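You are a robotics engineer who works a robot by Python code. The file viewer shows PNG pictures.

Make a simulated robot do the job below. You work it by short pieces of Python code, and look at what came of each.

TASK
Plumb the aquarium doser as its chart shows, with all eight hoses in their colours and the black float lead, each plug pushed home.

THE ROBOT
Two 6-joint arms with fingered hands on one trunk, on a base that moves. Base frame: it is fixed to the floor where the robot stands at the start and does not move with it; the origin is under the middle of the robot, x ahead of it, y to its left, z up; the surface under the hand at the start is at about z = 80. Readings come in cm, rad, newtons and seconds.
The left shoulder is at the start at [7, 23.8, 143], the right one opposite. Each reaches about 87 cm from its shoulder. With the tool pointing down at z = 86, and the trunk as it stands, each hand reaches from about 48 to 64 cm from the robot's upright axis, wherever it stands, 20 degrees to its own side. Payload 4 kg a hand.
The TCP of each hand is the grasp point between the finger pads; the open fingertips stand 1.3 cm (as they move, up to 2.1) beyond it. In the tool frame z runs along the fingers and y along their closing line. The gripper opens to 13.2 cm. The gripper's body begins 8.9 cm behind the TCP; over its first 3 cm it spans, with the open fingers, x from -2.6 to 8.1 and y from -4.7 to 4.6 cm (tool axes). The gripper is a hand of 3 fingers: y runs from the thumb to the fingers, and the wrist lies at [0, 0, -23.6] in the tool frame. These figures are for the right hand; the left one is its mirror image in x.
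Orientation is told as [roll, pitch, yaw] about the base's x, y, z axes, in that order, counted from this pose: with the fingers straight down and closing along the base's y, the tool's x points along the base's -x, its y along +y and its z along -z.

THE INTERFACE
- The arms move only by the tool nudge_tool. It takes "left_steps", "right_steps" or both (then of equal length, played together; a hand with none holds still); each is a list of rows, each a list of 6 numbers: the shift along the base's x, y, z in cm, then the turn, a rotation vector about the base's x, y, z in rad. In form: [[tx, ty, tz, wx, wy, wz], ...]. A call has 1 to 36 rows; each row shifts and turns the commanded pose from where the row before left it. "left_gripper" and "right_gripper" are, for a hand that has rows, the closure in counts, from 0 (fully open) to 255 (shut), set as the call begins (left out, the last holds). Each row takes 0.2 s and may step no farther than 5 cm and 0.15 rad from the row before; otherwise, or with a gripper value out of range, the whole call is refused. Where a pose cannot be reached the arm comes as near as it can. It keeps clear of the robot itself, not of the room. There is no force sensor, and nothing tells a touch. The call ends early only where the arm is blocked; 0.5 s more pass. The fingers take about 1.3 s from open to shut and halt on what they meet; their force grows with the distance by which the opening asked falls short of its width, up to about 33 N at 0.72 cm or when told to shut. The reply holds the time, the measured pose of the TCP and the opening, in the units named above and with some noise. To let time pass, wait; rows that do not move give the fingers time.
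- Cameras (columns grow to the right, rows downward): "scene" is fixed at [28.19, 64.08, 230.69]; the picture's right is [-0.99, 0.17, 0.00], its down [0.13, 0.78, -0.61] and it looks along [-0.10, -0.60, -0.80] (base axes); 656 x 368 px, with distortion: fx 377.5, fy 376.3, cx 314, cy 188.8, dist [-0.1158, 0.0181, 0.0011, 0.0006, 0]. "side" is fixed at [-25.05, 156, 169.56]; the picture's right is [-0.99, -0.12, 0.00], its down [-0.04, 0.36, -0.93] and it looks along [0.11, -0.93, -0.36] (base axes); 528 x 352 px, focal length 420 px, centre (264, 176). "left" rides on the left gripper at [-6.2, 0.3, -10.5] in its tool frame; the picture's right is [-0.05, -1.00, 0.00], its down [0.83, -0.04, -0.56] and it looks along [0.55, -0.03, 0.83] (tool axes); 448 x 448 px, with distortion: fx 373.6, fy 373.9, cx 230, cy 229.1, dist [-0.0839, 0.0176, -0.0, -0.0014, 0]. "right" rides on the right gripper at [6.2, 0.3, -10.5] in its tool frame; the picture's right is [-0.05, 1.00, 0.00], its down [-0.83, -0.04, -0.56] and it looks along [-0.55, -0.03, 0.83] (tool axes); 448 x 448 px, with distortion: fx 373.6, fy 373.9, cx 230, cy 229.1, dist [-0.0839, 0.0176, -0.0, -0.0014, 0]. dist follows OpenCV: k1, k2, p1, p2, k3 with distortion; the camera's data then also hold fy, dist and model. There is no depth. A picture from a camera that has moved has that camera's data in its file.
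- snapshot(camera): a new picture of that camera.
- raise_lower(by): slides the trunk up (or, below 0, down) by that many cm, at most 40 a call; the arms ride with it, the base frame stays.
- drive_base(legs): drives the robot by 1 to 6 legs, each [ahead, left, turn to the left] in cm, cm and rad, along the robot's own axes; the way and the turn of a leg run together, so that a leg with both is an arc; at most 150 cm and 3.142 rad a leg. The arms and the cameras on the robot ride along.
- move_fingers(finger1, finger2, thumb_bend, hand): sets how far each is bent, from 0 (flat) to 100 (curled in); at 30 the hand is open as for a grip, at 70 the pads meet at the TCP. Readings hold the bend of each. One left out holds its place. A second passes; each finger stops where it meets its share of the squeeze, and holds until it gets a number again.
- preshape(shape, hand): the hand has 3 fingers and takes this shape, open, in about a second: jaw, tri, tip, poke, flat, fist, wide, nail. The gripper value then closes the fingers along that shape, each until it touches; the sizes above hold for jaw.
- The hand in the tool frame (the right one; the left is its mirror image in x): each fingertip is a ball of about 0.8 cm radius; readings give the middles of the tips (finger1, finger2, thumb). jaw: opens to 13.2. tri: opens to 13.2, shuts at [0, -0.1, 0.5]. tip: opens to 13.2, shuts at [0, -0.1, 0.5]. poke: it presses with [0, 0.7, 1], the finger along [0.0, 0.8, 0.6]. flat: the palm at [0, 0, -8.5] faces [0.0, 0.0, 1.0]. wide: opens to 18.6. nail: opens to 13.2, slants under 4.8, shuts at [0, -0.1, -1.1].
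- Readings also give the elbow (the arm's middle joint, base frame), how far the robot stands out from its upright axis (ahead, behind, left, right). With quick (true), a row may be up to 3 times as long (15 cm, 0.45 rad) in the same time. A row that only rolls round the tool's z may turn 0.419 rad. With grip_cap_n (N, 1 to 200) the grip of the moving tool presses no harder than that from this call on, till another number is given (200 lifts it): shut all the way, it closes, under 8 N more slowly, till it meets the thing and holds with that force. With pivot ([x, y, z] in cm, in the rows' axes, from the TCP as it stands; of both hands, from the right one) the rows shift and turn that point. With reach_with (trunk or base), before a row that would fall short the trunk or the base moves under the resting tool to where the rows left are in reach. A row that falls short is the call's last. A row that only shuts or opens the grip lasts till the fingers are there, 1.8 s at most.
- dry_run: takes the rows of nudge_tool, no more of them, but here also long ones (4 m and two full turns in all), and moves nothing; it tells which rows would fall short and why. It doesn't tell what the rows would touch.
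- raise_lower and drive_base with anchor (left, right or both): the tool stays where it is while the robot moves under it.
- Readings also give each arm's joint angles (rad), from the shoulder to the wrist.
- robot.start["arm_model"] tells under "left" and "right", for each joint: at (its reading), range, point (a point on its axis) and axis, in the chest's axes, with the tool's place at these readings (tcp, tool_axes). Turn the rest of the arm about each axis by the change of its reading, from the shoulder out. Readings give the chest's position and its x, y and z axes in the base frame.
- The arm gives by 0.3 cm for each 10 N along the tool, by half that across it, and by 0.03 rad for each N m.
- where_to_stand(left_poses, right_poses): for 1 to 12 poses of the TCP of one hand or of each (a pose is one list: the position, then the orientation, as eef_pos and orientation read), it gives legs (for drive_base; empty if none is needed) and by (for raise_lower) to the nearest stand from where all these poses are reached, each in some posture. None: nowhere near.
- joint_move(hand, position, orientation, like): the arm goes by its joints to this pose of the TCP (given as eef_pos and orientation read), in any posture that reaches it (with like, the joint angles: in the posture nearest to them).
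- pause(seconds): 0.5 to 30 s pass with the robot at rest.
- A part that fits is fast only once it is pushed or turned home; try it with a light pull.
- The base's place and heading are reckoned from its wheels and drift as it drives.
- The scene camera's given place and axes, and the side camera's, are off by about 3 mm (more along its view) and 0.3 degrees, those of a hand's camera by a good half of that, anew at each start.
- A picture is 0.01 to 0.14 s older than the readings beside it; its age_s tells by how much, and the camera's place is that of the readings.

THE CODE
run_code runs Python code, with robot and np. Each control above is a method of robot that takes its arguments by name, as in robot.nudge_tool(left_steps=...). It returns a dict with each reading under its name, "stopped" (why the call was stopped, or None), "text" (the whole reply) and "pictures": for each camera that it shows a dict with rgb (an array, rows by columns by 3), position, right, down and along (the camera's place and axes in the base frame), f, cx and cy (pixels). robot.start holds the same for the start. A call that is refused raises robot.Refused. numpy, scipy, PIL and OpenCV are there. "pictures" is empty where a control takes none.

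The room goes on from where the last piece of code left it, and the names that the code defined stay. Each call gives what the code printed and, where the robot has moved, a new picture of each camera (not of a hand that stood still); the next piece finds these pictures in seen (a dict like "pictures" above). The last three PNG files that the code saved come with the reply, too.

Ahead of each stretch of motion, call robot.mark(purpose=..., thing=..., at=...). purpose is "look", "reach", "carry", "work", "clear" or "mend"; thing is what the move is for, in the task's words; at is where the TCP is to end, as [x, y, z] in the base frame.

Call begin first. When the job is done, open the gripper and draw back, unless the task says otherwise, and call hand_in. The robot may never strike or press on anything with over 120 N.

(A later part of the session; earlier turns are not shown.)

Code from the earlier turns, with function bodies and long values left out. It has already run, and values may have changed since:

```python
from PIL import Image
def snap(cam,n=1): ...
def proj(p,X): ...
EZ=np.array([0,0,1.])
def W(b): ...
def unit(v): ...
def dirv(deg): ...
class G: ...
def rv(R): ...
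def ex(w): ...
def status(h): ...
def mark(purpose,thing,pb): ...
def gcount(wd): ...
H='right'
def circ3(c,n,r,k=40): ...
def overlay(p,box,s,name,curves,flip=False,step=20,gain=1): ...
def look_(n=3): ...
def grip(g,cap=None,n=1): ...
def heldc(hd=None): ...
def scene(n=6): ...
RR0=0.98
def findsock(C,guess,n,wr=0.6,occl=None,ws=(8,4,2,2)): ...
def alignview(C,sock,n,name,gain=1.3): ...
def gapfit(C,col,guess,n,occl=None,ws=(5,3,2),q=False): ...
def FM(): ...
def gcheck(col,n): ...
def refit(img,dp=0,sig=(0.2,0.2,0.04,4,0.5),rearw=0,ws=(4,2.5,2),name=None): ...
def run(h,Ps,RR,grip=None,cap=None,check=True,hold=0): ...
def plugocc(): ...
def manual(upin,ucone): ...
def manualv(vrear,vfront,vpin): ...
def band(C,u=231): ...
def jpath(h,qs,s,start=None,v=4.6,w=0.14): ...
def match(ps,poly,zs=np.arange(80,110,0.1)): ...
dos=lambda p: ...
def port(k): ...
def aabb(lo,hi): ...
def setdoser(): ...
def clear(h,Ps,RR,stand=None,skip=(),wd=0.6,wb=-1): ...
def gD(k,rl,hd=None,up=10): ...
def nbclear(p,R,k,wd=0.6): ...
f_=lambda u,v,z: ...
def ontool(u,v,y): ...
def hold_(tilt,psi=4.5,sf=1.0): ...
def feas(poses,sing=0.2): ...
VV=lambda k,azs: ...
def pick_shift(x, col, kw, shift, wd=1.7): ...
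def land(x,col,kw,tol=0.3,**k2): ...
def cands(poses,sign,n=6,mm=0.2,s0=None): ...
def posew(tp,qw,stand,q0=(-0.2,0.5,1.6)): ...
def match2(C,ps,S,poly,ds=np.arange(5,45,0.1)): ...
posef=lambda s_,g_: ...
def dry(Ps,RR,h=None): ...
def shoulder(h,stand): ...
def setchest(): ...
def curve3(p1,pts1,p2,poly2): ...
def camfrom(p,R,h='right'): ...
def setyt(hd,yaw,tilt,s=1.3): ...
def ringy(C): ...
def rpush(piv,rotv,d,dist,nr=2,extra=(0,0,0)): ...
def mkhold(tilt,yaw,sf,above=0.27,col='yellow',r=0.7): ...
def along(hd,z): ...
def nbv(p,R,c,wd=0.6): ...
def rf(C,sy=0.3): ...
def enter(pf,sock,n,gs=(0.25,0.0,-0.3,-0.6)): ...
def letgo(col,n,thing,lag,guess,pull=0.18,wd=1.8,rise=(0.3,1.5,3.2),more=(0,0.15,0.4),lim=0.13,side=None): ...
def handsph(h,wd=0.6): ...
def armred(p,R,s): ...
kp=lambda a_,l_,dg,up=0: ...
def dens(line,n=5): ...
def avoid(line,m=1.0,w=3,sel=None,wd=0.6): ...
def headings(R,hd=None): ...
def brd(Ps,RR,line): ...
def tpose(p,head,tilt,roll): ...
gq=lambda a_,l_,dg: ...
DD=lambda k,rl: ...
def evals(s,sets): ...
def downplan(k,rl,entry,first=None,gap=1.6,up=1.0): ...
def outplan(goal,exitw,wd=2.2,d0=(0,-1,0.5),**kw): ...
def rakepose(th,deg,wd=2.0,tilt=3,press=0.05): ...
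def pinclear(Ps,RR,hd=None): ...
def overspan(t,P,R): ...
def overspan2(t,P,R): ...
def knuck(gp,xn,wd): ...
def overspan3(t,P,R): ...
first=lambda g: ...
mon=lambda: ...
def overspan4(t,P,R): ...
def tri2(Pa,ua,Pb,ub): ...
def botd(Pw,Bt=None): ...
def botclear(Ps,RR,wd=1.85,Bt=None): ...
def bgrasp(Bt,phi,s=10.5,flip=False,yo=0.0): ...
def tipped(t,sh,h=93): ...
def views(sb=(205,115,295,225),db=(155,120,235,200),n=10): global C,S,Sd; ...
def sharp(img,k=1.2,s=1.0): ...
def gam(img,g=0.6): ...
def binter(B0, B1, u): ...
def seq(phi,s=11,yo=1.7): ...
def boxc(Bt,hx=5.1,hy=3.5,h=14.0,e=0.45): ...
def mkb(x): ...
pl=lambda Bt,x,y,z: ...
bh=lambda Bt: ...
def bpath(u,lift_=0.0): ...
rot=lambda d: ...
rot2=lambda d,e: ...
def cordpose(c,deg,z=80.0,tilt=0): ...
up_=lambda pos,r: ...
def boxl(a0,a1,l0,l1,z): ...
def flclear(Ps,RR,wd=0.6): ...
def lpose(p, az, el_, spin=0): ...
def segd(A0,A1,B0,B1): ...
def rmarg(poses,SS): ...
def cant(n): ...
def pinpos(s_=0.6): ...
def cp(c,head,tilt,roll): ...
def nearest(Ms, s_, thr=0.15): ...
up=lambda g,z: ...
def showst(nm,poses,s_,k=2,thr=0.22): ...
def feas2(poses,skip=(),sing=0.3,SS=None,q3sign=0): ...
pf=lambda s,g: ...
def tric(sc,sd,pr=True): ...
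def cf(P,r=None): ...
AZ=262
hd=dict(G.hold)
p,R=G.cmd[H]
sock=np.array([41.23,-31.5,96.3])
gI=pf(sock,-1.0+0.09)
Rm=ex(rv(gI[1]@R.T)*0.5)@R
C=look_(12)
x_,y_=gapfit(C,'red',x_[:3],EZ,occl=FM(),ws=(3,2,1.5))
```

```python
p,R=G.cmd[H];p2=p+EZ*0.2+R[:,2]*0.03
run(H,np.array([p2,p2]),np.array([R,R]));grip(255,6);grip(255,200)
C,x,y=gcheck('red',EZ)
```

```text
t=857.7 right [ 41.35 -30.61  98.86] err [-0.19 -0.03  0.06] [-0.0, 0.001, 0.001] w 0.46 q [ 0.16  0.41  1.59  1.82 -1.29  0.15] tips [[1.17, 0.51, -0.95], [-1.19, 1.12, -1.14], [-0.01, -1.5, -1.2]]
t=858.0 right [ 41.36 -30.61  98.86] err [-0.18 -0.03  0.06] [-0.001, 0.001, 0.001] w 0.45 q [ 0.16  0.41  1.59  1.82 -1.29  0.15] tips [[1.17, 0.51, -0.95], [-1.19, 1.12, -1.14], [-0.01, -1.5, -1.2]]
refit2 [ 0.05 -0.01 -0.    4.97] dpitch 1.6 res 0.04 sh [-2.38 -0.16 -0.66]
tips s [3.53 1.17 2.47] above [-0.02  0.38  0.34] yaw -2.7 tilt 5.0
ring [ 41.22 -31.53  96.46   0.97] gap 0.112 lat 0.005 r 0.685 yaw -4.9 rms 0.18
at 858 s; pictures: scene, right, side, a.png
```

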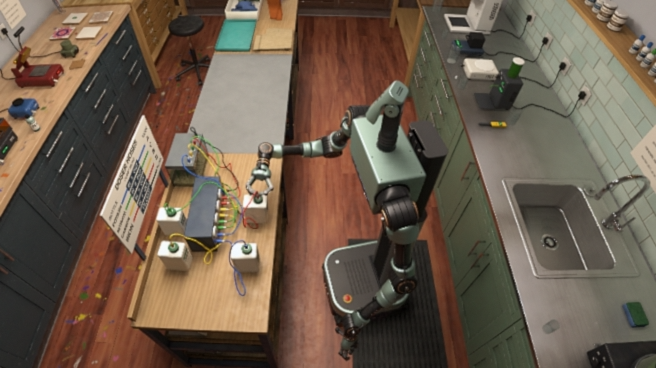

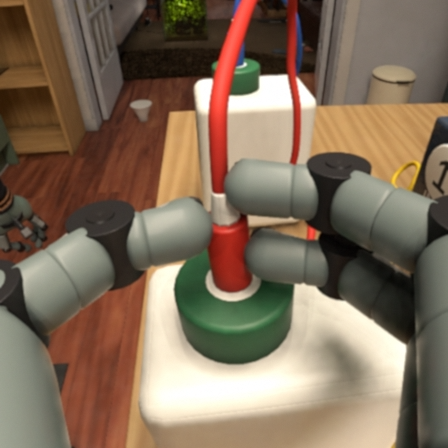

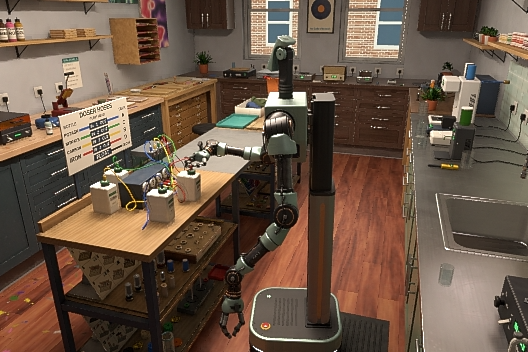

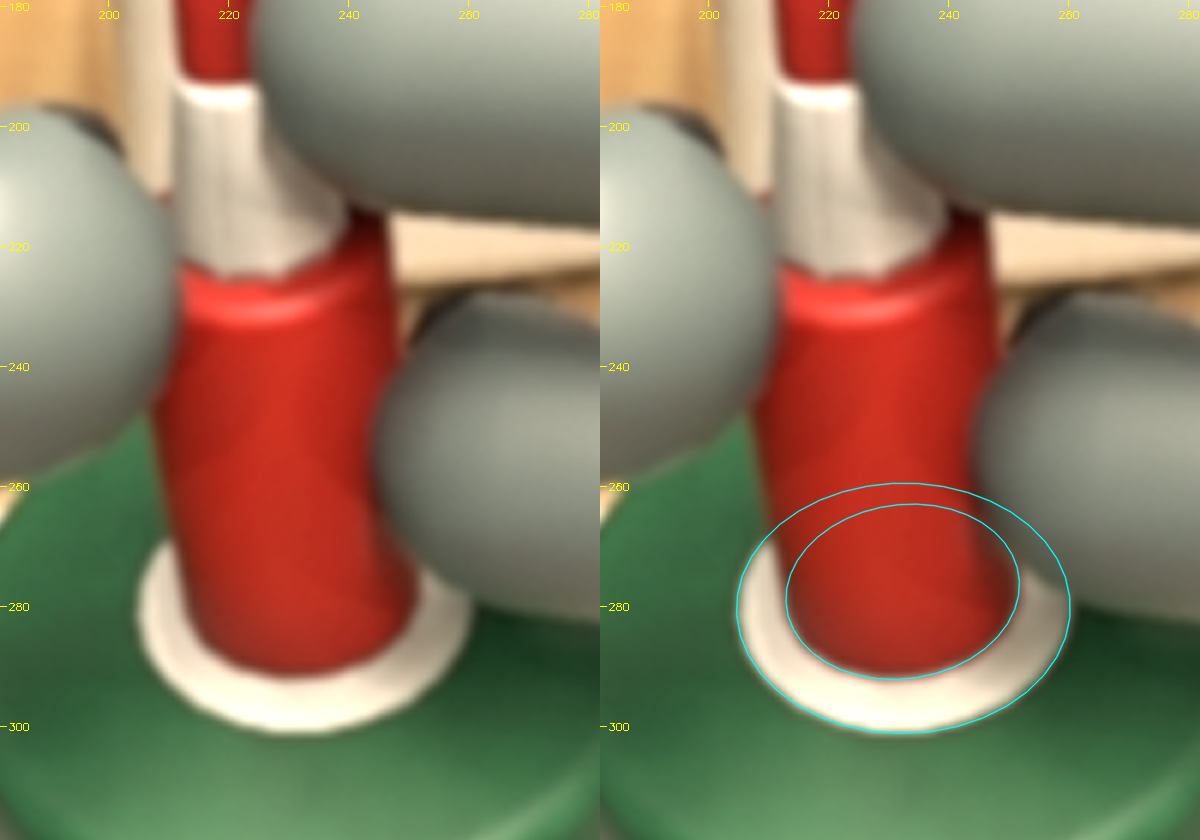

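```python
hd=dict(G.hold);hd['d']=unit(hd['d']+np.array([0,0.0,0.025]));G.hold=hd
print(cant(EZ),np.degrees(np.linalg.norm(cant(EZ))))
rpush(pinpos(0.45),cant(EZ),-EZ,0.6,nr=4)
C,x,y=gcheck('red',EZ)
```

```text
[ 0.01  0.09 -0.  ] 4.962421722895558
t=859.1 right [ 41.58 -30.58  98.67] err [-0.19  0.04  0.49] [0.007, -0.001, -0.0] w 0.37 q [ 0.17  0.4   1.55  1.82 -1.31  0.22] tips [[1.17, 0.51, -0.95], [-1.19, 1.12, -1.14], [-0.01, -1.5, -1.2]]
refit2 [-0.15  0.1  -0.    1.61] dpitch 2.4 res 0.01 sh [-2.23 -0.07 -0.73]
tips s [3.35 0.97 2.35] above [-0.03  0.33  0.31] yaw -4.3 tilt 4.1
ring [ 41.32 -31.59  96.01   0.96] gap 0.104 lat -0.023 r 0.683 yaw -1.5 rms 0.18
at 859 s; pictures: scene, right, side, a.png
```

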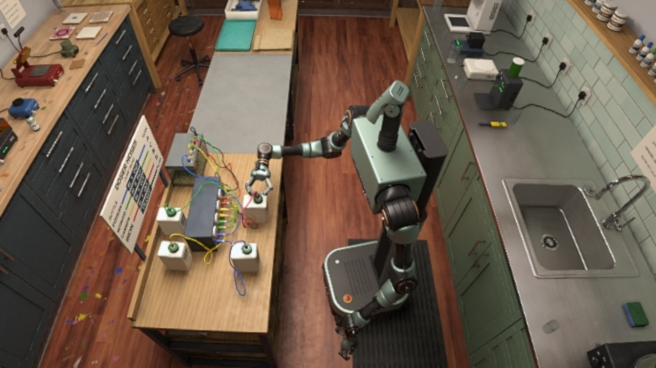

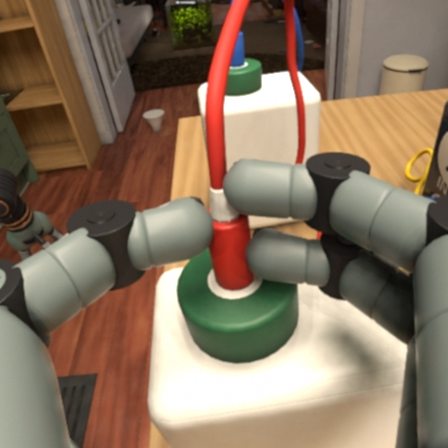

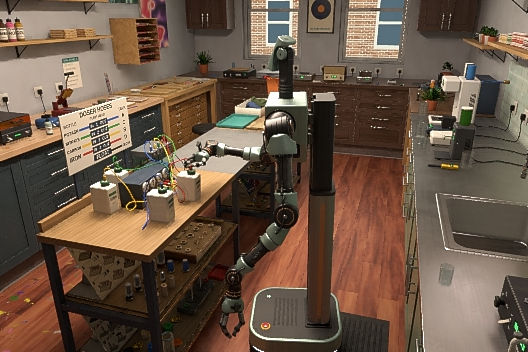

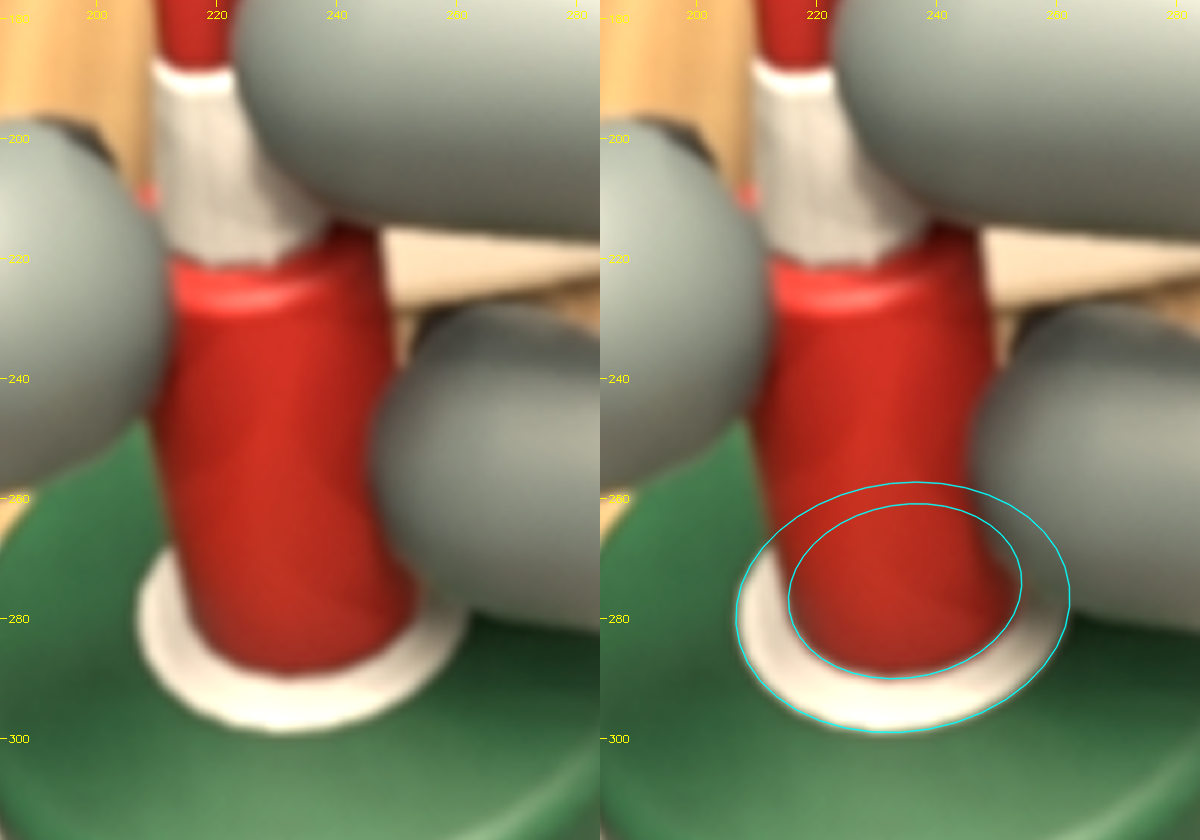

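```python
hd=dict(G.hold);hd['d']=unit(hd['d']+np.array([0,0.0,0.03]));G.hold=hd
print(cant(EZ),np.degrees(np.linalg.norm(cant(EZ))))
rpush(pinpos(0.3),cant(EZ),-EZ,0.25,nr=2)
C,x,y=gcheck('red',EZ)
```

```text
[ 0.02  0.03 -0.  ] 1.7302221722348747
t=859.8 right [ 41.59 -30.61  98.47] err [-0.25  0.04  0.54] [0.011, -0.007, 0.008] w 0.35 q [ 0.18  0.4   1.53  1.84 -1.33  0.22] tips [[1.22, 0.47, -1.02], [-1.23, 1.12, -0.89], [-0.01, -1.5, -1.2]]
refit2 [-0.12  0.06 -0.    1.57] dpitch 1.3 res 0.05 sh [-2.1  -0.03 -0.78]
tips s [3.26 0.76 2.26] above [-0.02  0.04  0.26] yaw -5.8 tilt 4.4
ring [ 41.38 -31.62  95.88   0.96] gap 0.070 lat -0.019 r 0.682 yaw -1.3 rms 0.17
at 860 s; pictures: scene, right, side, a.png
```

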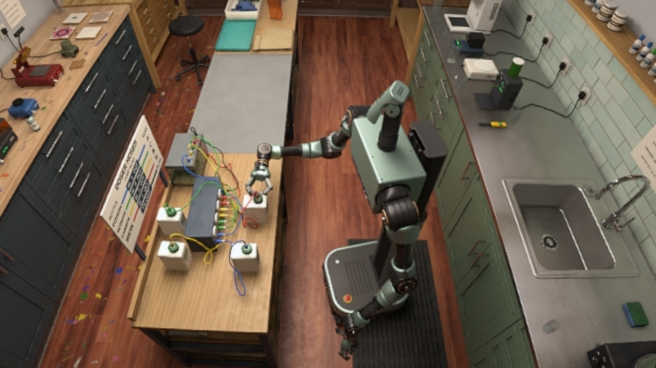

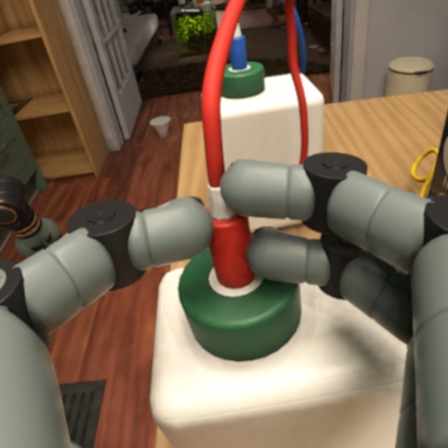

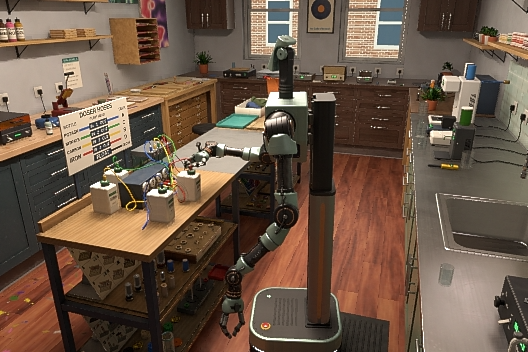

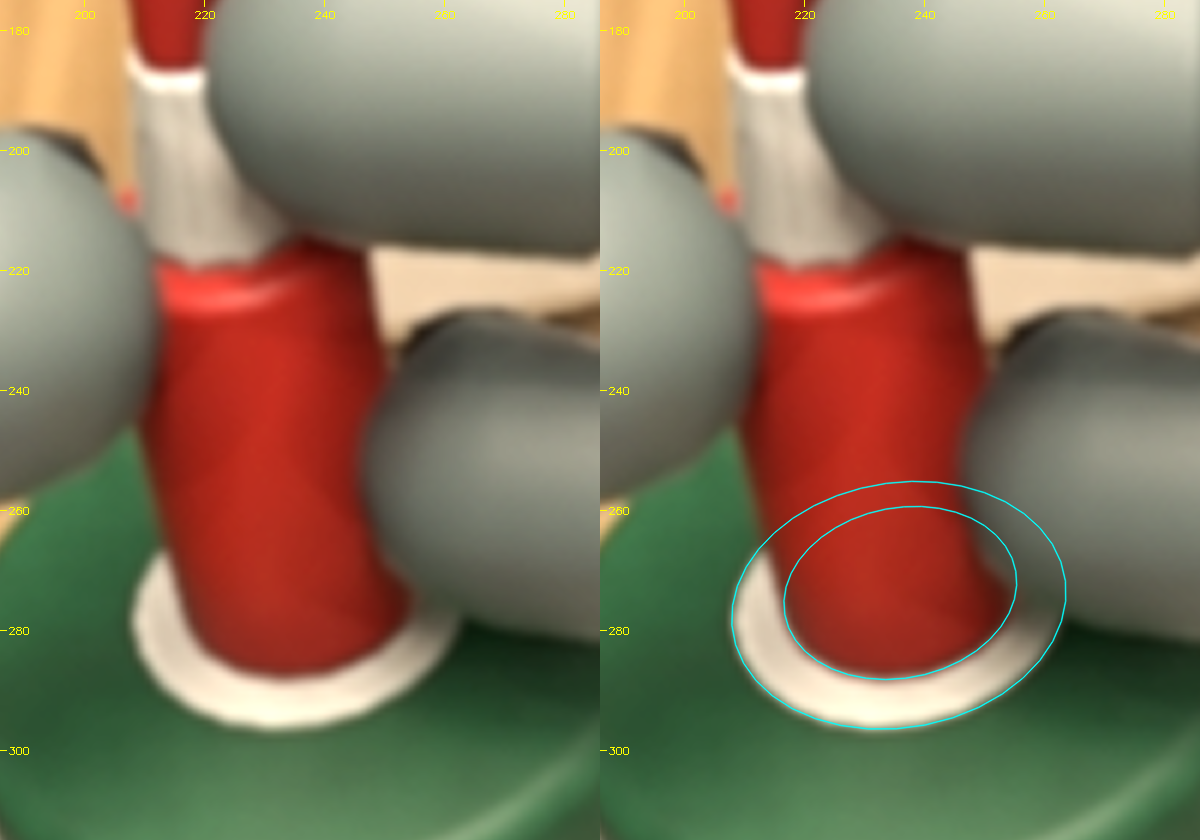

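```python
p,R=G.cmd[H]
G.hold=dict(sh=np.array([-2.3,-0.05,-0.52]),d=unit([-0.99,-0.07,0.125]),n=unit([-0.125,0,-0.99]),r=0.7,pin=1.0,col='red',L=2.64)
sock=np.array([41.3,-31.4,96.42]);gI=pf(sock,-1.0+0.07);print(p,gI[0],np.degrees(rv(gI[1]@R.T)))
run(H,np.array([p+EZ*0.3,p+EZ*0.5]),np.array([R,R]))
Rs=[ex(rv(gI[1]@R.T)*u)@R for u in (0,0,0.35,0.7,1)]
run(H,np.array([p+EZ*0.52,p+EZ*0.54]+[(p+EZ*0.54)*(1-u)+gI[0]*u for u in (0.35,0.7,1)]),np.array(Rs),grip=gcount(1.9),hold=1);status(H)
C=look_(12)
x_,y_=gapfit(C,'red',sock,EZ,occl=FM(),q=True,ws=(10,5,3));x_,y_=gapfit(C,'red',x_[:3],EZ,occl=FM(),ws=(3,2,1.5))
overlay(C,np.array((160,150,310,320)),6,'a.png',heldc()+[proj(C,circ3(W(x_[:3]),W(EZ),x_[3]))],gain=1.1,step=10);
```

```text
[ 41.83 -30.65  97.93] [ 41.43 -30.56  98.67] [-2.53 -8.01 -0.04]
t=862.6 right [ 41.08 -30.45  98.66] err [-0.35  0.12 -0.01] [0.005, 0.004, 0.007] w 2.01 q [ 0.15  0.41  1.6   1.81 -1.29  0.14] tips [[1.26, 1.71, -1.11], [-1.25, 1.82, -1.17], [-0.03, -1.87, -1.19]]
ring [ 41.34 -31.67  96.42   0.97] gap 0.057 lat -0.024 r 0.683 yaw -1.5 rms 0.19
at 863 s; pictures: scene, right, side, a.png
```

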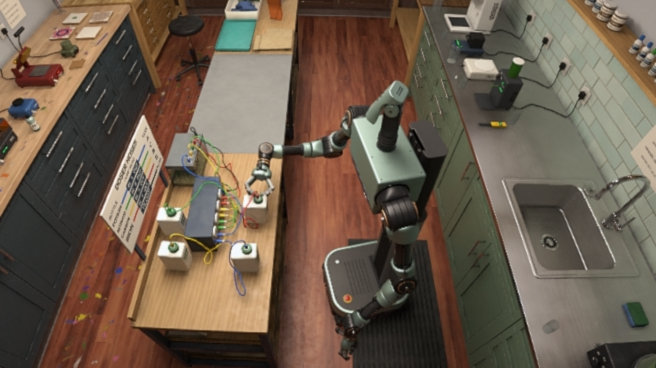

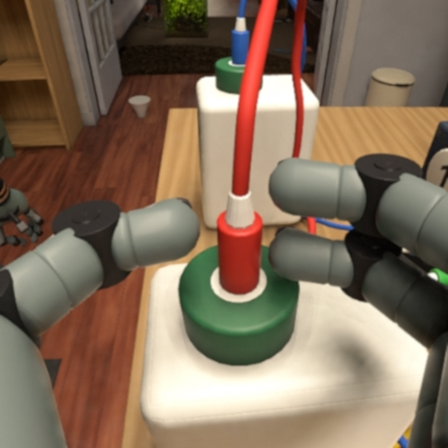

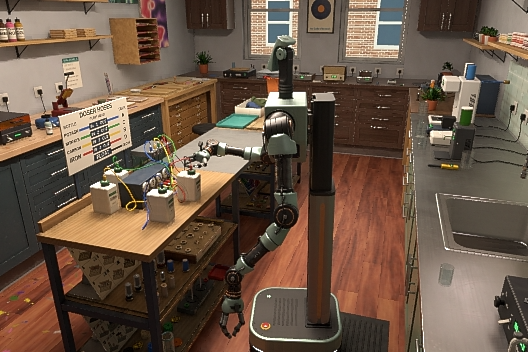

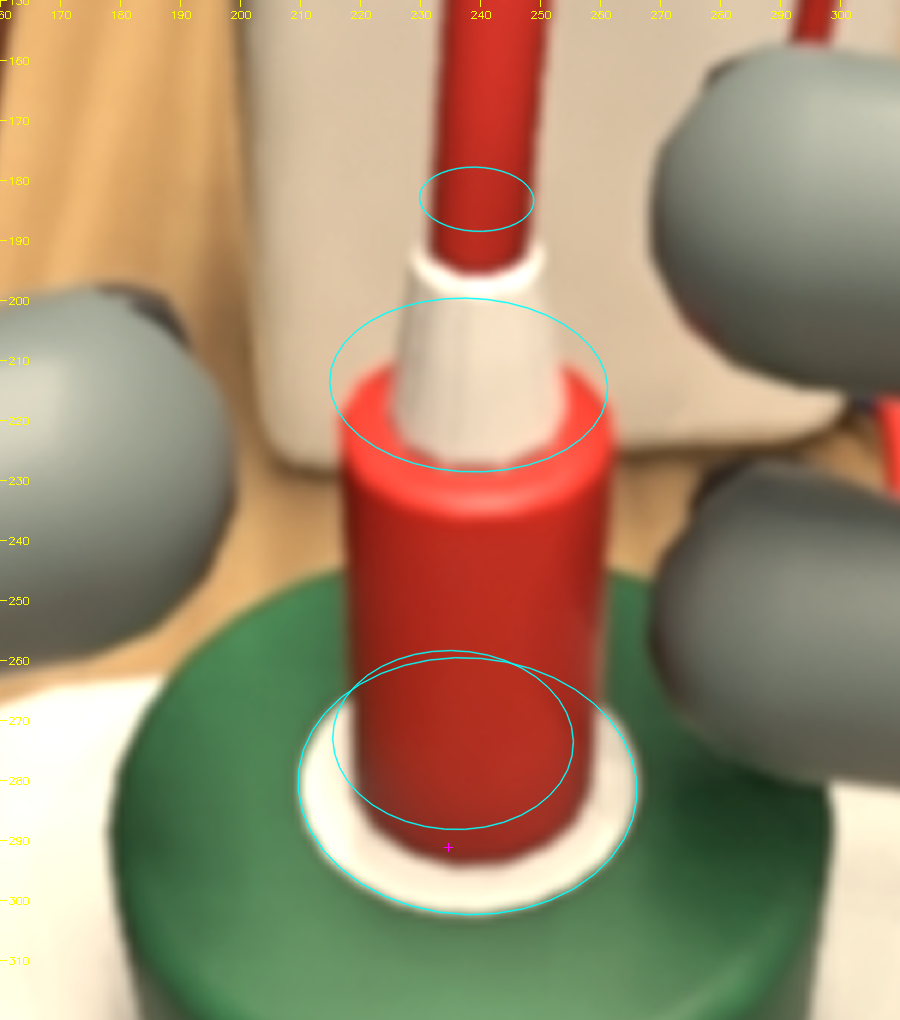

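```python
p,R=G.cmd[H];p2=p-R[:,2]*0.2-EZ*0.07
run(H,np.array([p2,p2]),np.array([R,R]));grip(255,6)
run(H,np.array([p2]*3),np.array([R]*3),grip=255,cap=200);status(H)
C,x,y=gcheck('red',EZ);Image.open('a.png').save('b.png')
mark('work','red hose plug in IRON bottle: light pull',p2+EZ*0.25)
run(H,np.array([p2+EZ*0.15,p2+EZ*0.28]),np.array([R]*2),hold=1);status(H)
C,x,y=gcheck('red',EZ)
```

```text
t=864.2 right [ 41.19 -30.8   98.7 ] err [-0.22 -0.04  0.08] [0.007, 0.005, 0.003] w 0.77 q [ 0.15  0.41  1.59  1.82 -1.29  0.13] tips [[1.25, 0.78, -1.13], [-1.21, 1.23, -1.02], [-0.04, -1.47, -1.18]]
t=865.3 right [ 41.1  -30.72  98.61] err [-0.3   0.04 -0.01] [0.006, 0.005, 0.005] w 0.54 q [ 0.15  0.41  1.59  1.81 -1.29  0.13] tips [[1.17, 0.92, -1.11], [-1.22, 1.26, -1.07], [0.05, -1.32, -1.24]]
refit2 [-0.07  0.   -0.    3.46] dpitch 1.9 res 0.01 sh [-2.22 -0.04 -0.58]
tips s [3.44 1.06 2.31] above [0.22 0.4  0.45] yaw 0.6 tilt 5.3
ring [ 41.26 -31.66  96.45   0.96] gap 0.105 lat -0.006 r 0.683 yaw -3.6 rms 0.26
t=866.4 right [ 41.18 -30.77  98.82] err [-0.22 -0.01 -0.08] [0.005, 0.002, -0.001] w 0.45 q [ 0.14  0.42  1.6   1.82 -1.28  0.13] tips [[1.17, 0.92, -1.11], [-1.23, 1.23, -1.0], [0.05, -1.32, -1.24]]
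refit2 [ 0.05 -0.04 -0.   -0.58] dpitch -0.5 res -0.00 sh [-2.26 -0.08 -0.56]
tips s [3.49 1.1  2.34] above [0.2  0.33 0.44] yaw 1.1 tilt 5.8
ring [ 41.21 -31.66  96.69   0.96] gap 0.132 lat -0.013 r 0.686 yaw -2.6 rms 0.29
at 866 s; pictures: scene, right, side, b.png, a.png
```

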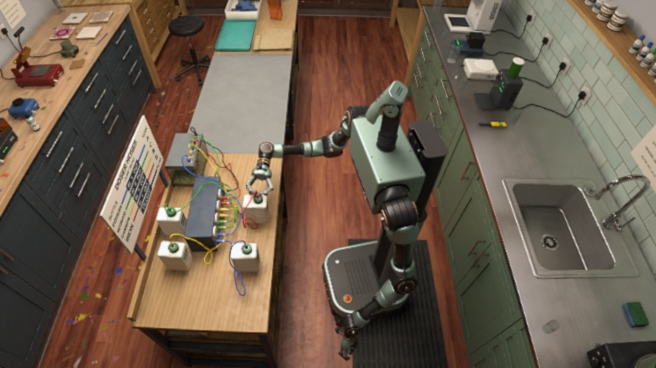

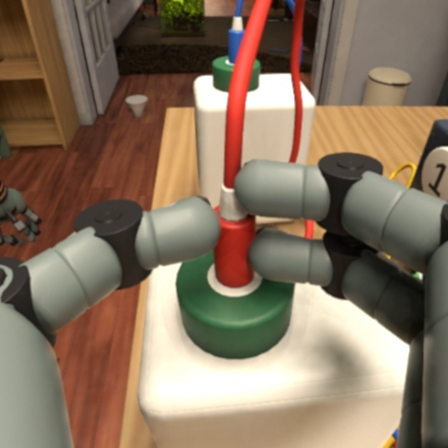

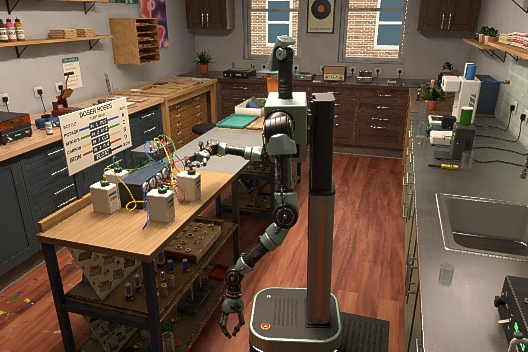

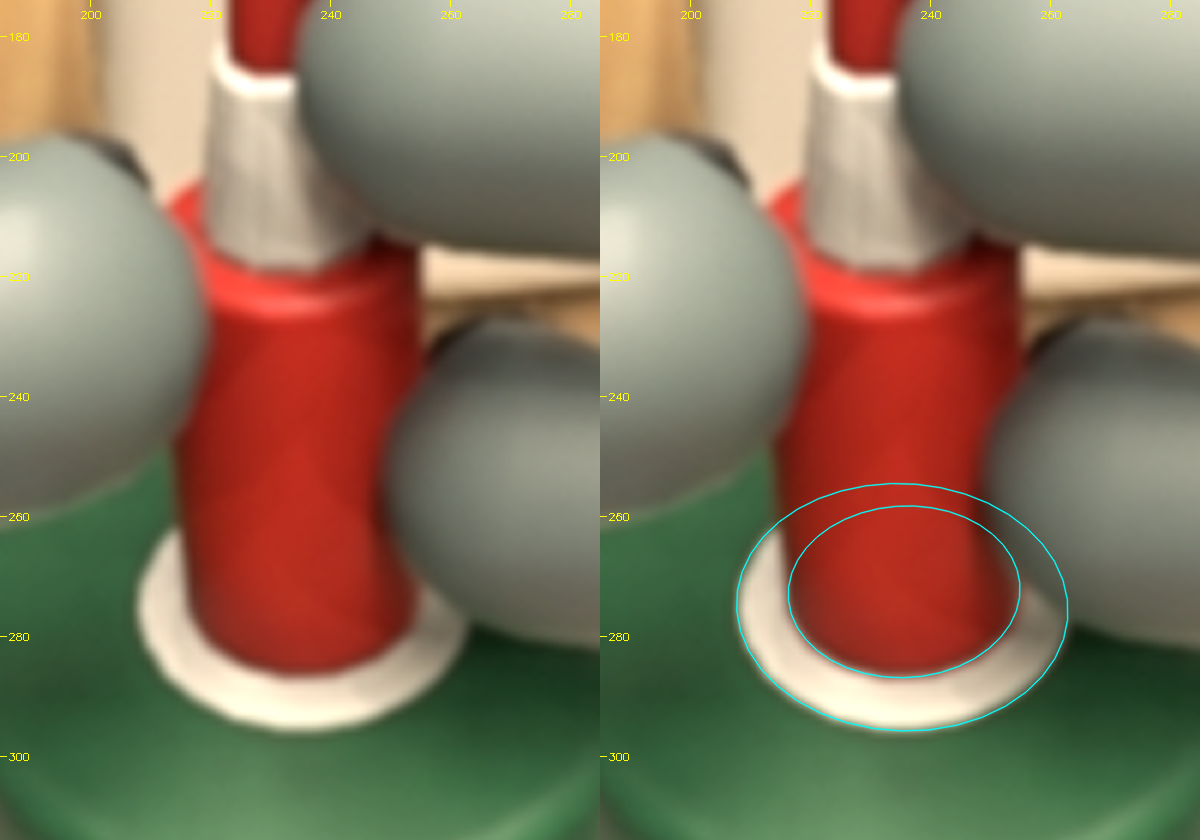

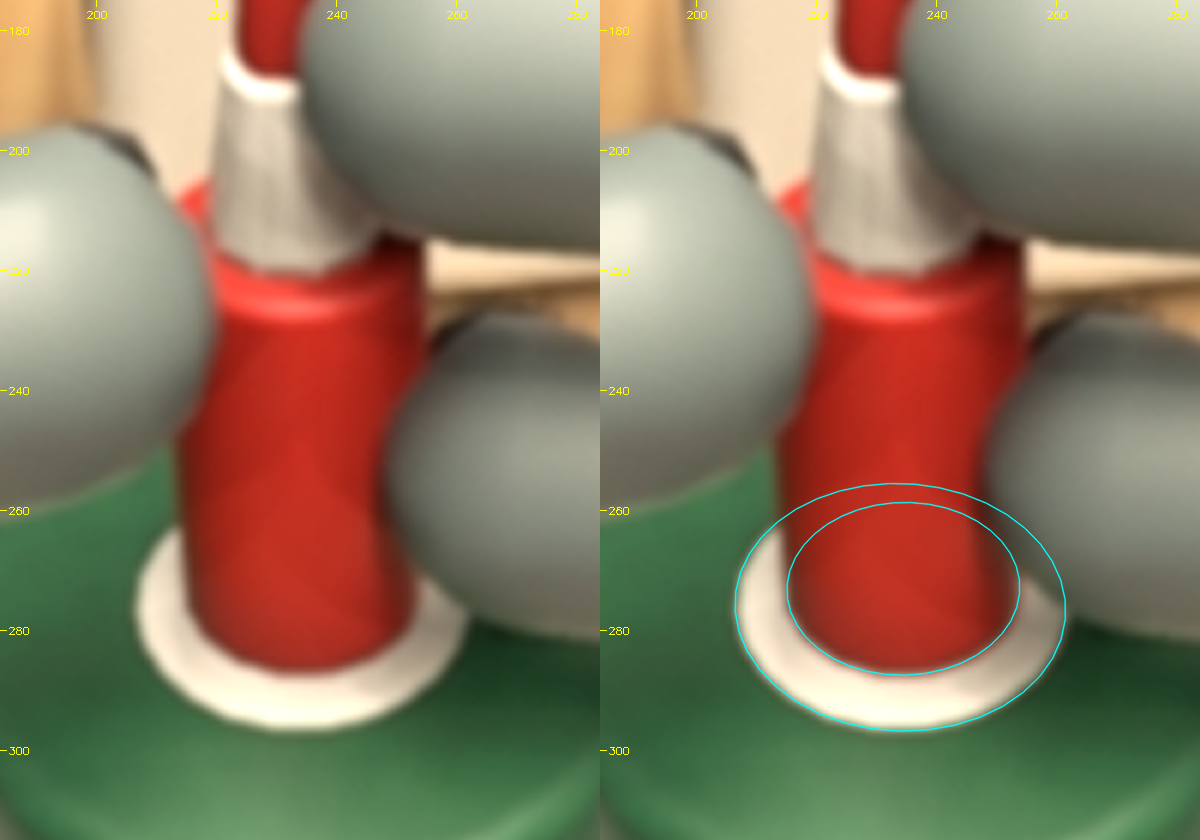

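```python
hd=dict(G.hold);hd['d']=unit(hd['d']+np.array([0,0.0,0.02]));G.hold=hd
print(cant(EZ),np.degrees(np.linalg.norm(cant(EZ))))
Sd0_=snap('side',12);Cprev=C
mark('mend','red hose plug in IRON bottle: lift it clear',G.cmd[H][0]+EZ*1.5)
rpush(pinpos(0.5),cant(EZ),EZ,0.4,nr=3)
C,x,y=gcheck('red',EZ)
Sd=snap('side',12)
Image.fromarray(np.hstack([overlay(Sd0_,np.array((170,150,210,210)),12,None,[],step=5),overlay(Sd,np.array((170,150,210,210)),12,None,[],step=5)])).save('b.png')
```

```text
[ 0.01  0.05 -0.  ] 2.8953878752355022
t=867.7 right [ 41.48 -30.73  99.39] err [-0.06  0.06  0.09] [0.002, 0.003, -0.0] w 0.17 q [ 0.16  0.42  1.6   1.82 -1.29  0.2 ] tips [[1.22, 0.75, -1.0], [-1.23, 1.23, -1.0], [0.03, -1.2, -1.12]]
refit2 [-0.1   0.   -0.    0.48] dpitch -0.2 res 0.01 sh [-2.15 -0.08 -0.57]
tips s [3.41 0.98 2.22] above [0.01 0.31 0.27] yaw 0.6 tilt 7.2
ring [ 41.17 -32.19  97.19   0.9 ] gap 0.269 lat -0.013 r 0.656 yaw -1.3 rms 0.57
at 868 s; pictures: scene, right, side, a.png, b.png
```

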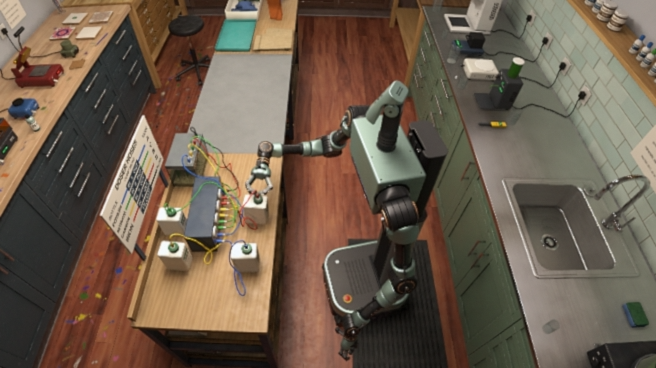

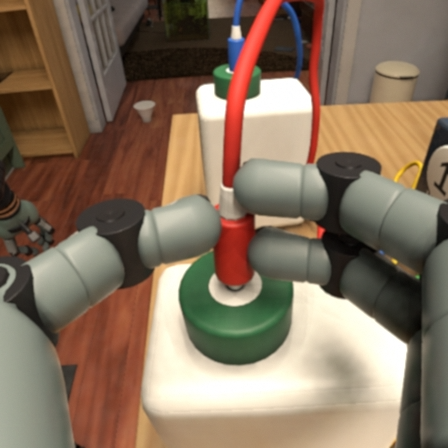

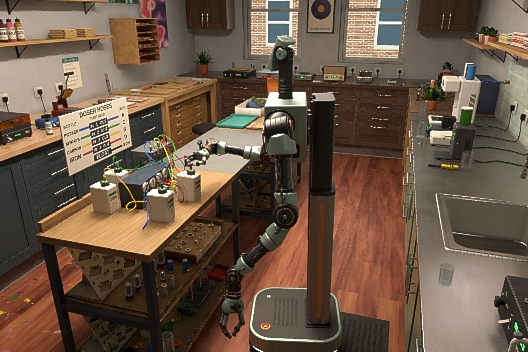

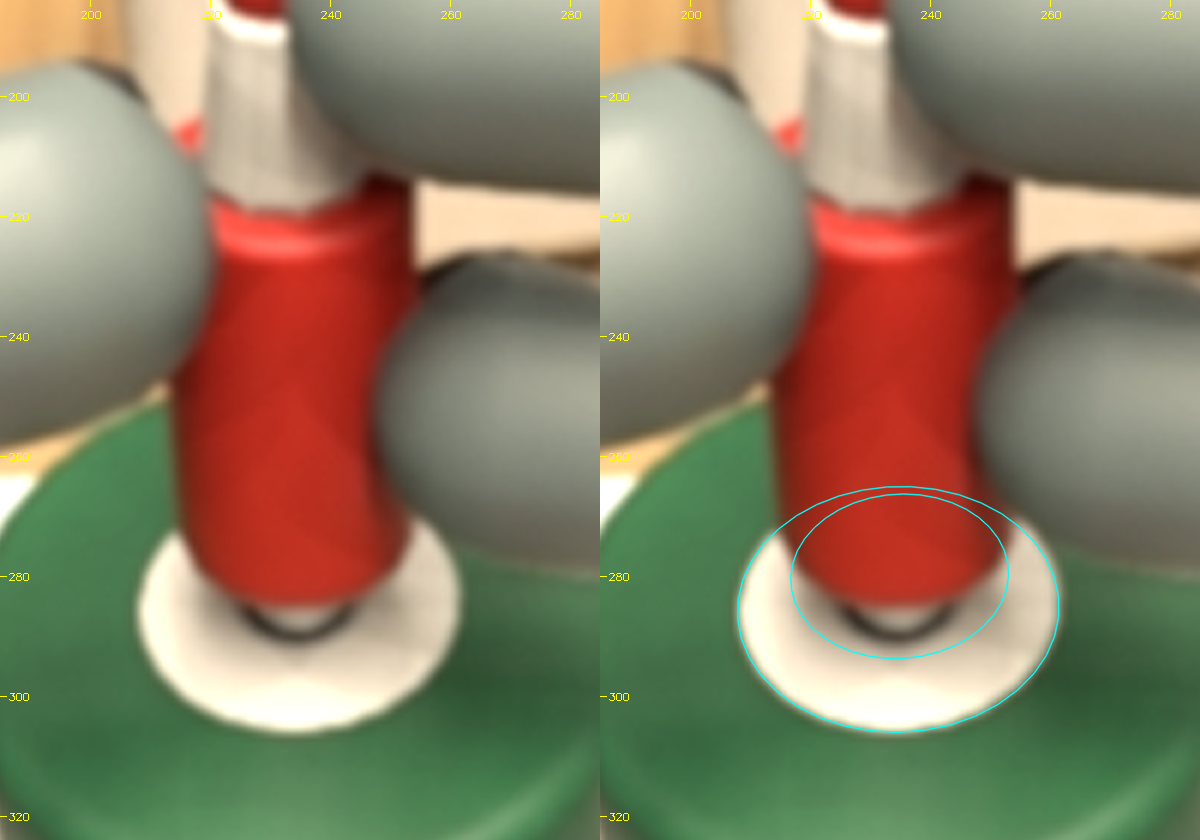

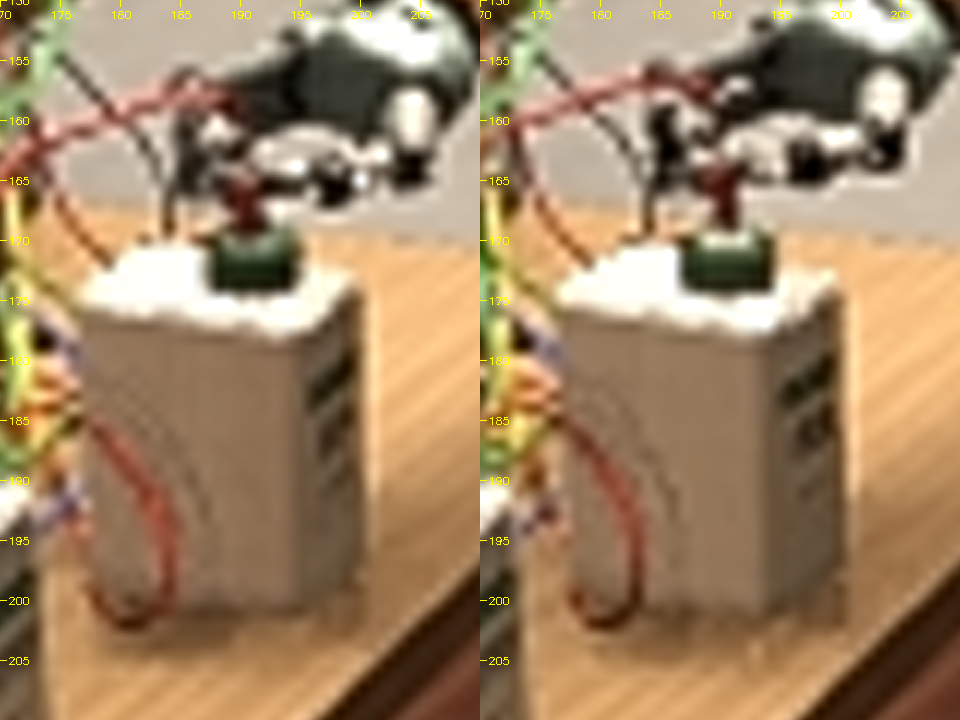

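```python
rpush(pinpos(0.5),[0,0,0],EZ,1.3,nr=3)
C=look_(10)
sock,E=findsock(C,np.array([41.3,-31.5,96.3]),EZ,wr=0.7,occl=plugocc(),ws=(12,6,3,2));print(sock)
rf(C);refit(C,dp=-2.0,sig=(0.3,0.1,0.02,0.3,0.05),ws=(4,2))
a=overlay(C,np.array((190,170,280,335)),6,None,heldc()+[proj(C,circ3(W(sock),W(EZ),RR0))],gain=1.2,step=10);b=overlay(C,np.array((190,170,280,335)),6,None,[],gain=1.2,step=10)
Image.fromarray(np.hstack([a,b])).save('a.png');print(G.hold)
```

```text
t=868.7 right [ 41.36 -30.77 100.63] err [-0.17  0.02  0.03] [0.001, 0.003, -0.001] w 0.17 q [ 0.16  0.44  1.63  1.82 -1.29  0.24] tips [[1.22, 0.75, -1.0], [-1.23, 1.23, -1.0], [0.03, -1.2, -1.12]]
ring [ 41.05 -30.89  96.3    0.98] by radius [ 41.05 -30.91  96.33] res 0.23 n 36
[ 41.05 -30.9   96.32]
refit2 [ 0.01 -0.02 -0.   -0.13] dpitch -0.1 res -0.00 sh [-2.15 -0.09 -0.57]
tips s [3.41 0.98 2.22] above [0.   0.31 0.27] yaw 0.8 tilt 7.3
refit [ 0.05 -0.   -0.   -0.06  0.   -0.04] rms 0.22 n 25 sh [-2.2  -0.1  -0.51] d [-0.99 -0.01  0.16]
{'sh': array([-2.18, -0.1 , -0.51]), 'd': array([-0.99, -0.01,  0.16]), 'n': array([-0.16, -0.  , -0.99]), 'r': 0.7, 'pin': 1.0, 'col': 'red', 'L': 2.64}
at 869 s; pictures: scene, right, side, a.png
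```

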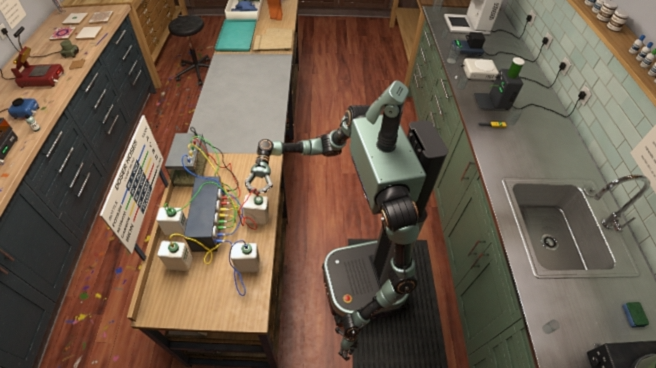

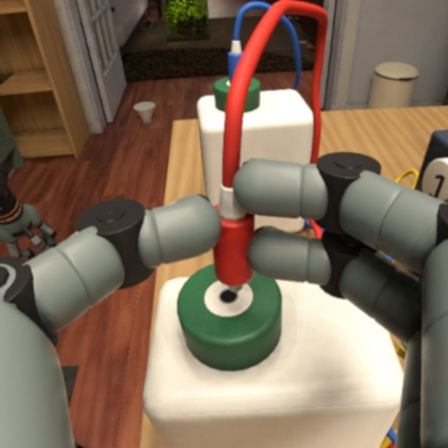

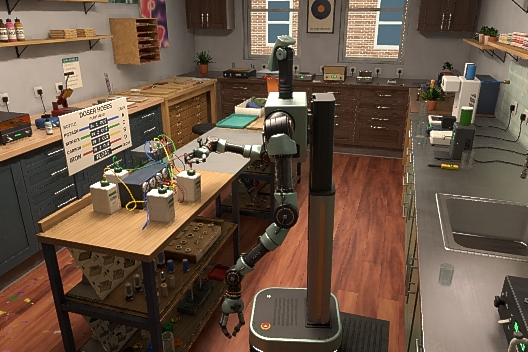

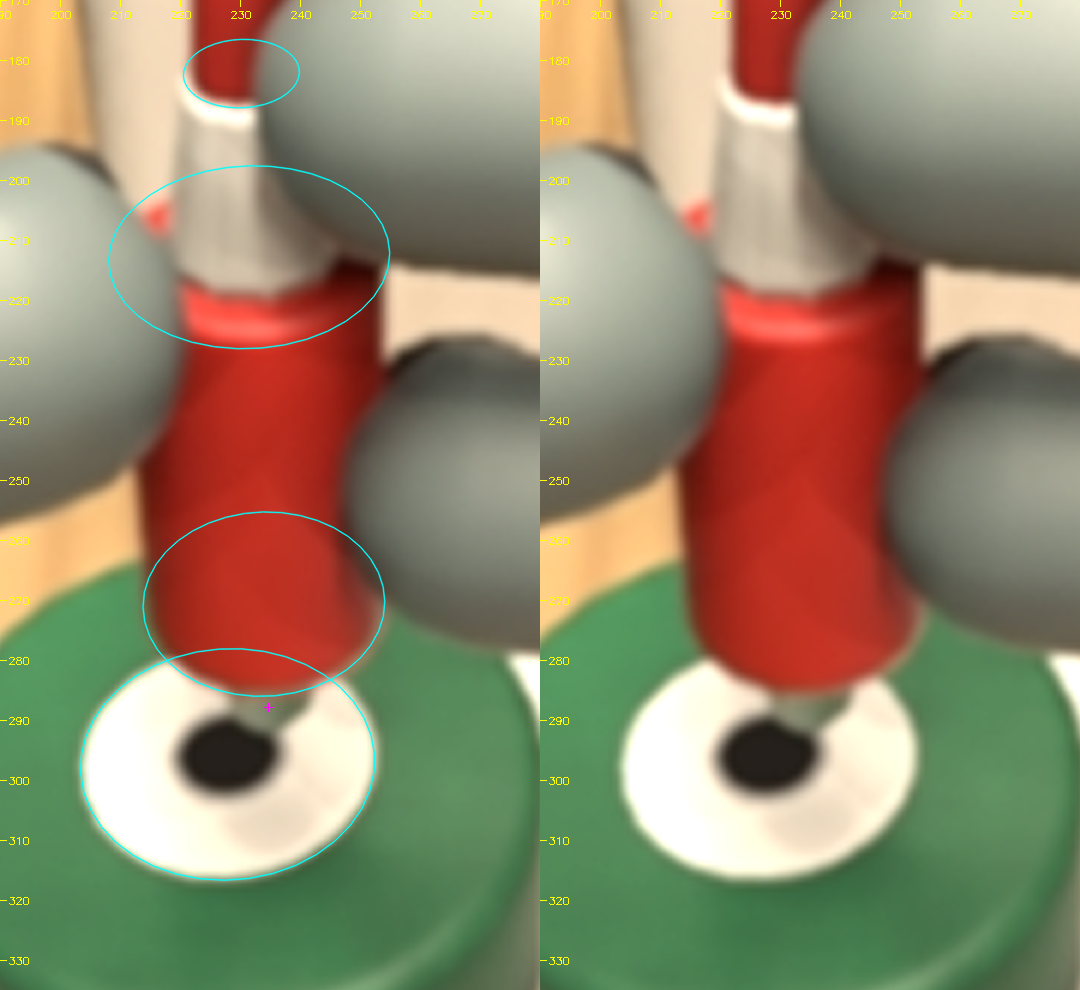

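```python
for i in range(3):
    C=look_(6);sock,E=findsock(C,np.array([41.2,-31.2,96.3]),EZ,wr=0.7,occl=plugocc(),ws=(14,6,3,2))
a=overlay(C,np.array((130,200,420,448)),3.5,'a.png',heldc()+[proj(C,circ3(W(sock),W(EZ),RR0)),proj(C,circ3(W(sock),W(EZ),2.05))],gain=1.0,step=20)
S=scene(12);Sd=snap('side',12)
Image.fromarray(np.hstack([overlay(Sd0_,np.array((170,150,210,210)),12,None,[],step=5),overlay(Sd,np.array((170,150,210,210)),12,None,[],step=5),overlay(S,np.array((232,175,277,235)),12,None,[],step=5)])).save('b.png')
```

```text
ring [ 41.05 -30.89  96.3    0.98] by radius [ 41.05 -30.91  96.33] res 0.22 n 36
ring [ 41.05 -30.89  96.3    0.98] by radius [ 41.05 -30.91  96.33] res 0.24 n 36
ring [ 41.05 -30.89  96.3    0.98] by radius [ 41.05 -30.91  96.33] res 0.22 n 36
at 869 s; pictures: a.png, b.png
```

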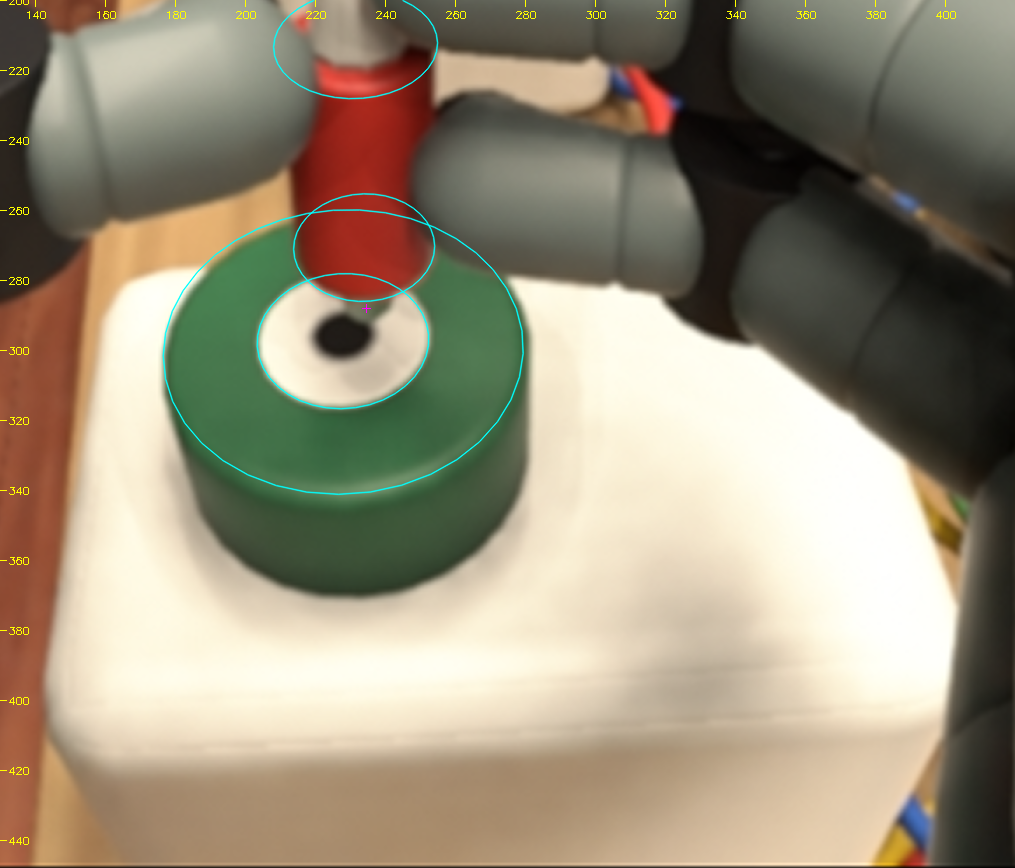

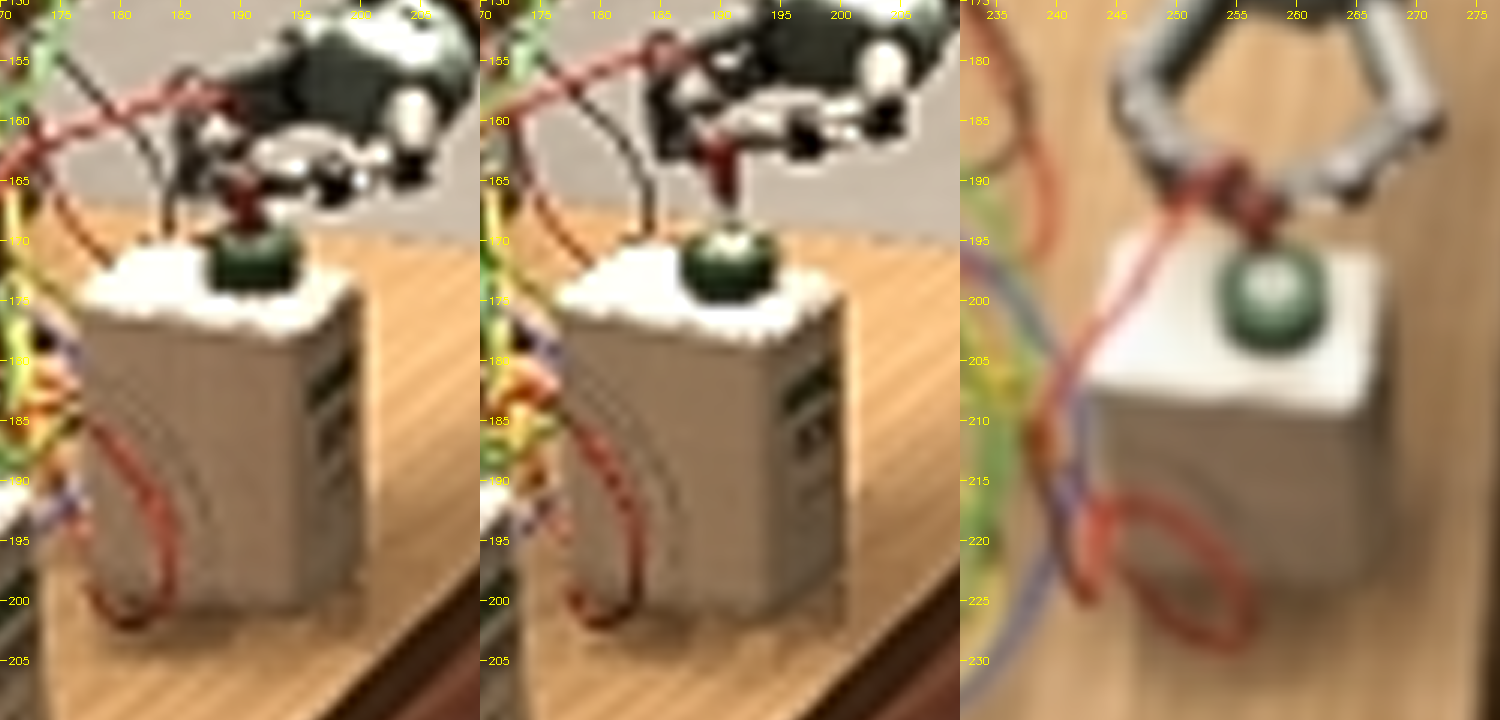

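```python
refit(C,dp=0.6,sig=(0.3,0.1,0.02,0.3,0.05),ws=(4,2));manual(234.8,230.5)
hd=dict(G.hold);hd['d']=unit(hd['d']+np.array([0,-0.012,0]));hd['sh']=hd['sh']+np.array([0,0.012,0]);G.hold=hd
mark('work','red hose plug into IRON bottle',pf(sock,-1.0)[0])
gs=[pf(sock,g) for g in (0.75,0.4,0.18)]
run(H,np.array([g[0] for g in gs]),np.array([g[1] for g in gs]),hold=1);status(H)
C=look_(8)
sock2,E=findsock(C,sock,EZ,wr=0.7,occl=plugocc(),ws=(8,4,3,2));print(sock2)
alignview(C,sock2,EZ,'a.png',gain=1.1);
```

```text
refit [-0.   -0.   -0.   -0.05 -0.   -0.04] rms 0.21 n 25 sh [-2.19 -0.1  -0.53] d [-0.99 -0.02  0.15]
manual [0.01 0.  ]
tips s [3.44 1.02 2.25] above [-0.05  0.32  0.25] yaw 0.8 tilt 8.7
t=869.9 right [ 41.19 -30.06  99.66] err [-0.12 -0.02  0.13] [0.004, 0.002, -0.0] w 0.17 q [ 0.16  0.41  1.64  1.77 -1.29  0.23] tips [[1.22, 0.75, -1.0], [-1.21, 1.11, -0.99], [0.03, -1.2, -1.12]]
ring [ 41.02 -30.93  96.32   0.98] by radius [ 41.02 -30.93  96.32] res 0.23 n 34
[ 41.02 -30.93  96.32]
gap 0.18 miss [0.03 0.03 0.  ]
at 870 s; pictures: scene, right, side, a.png
```

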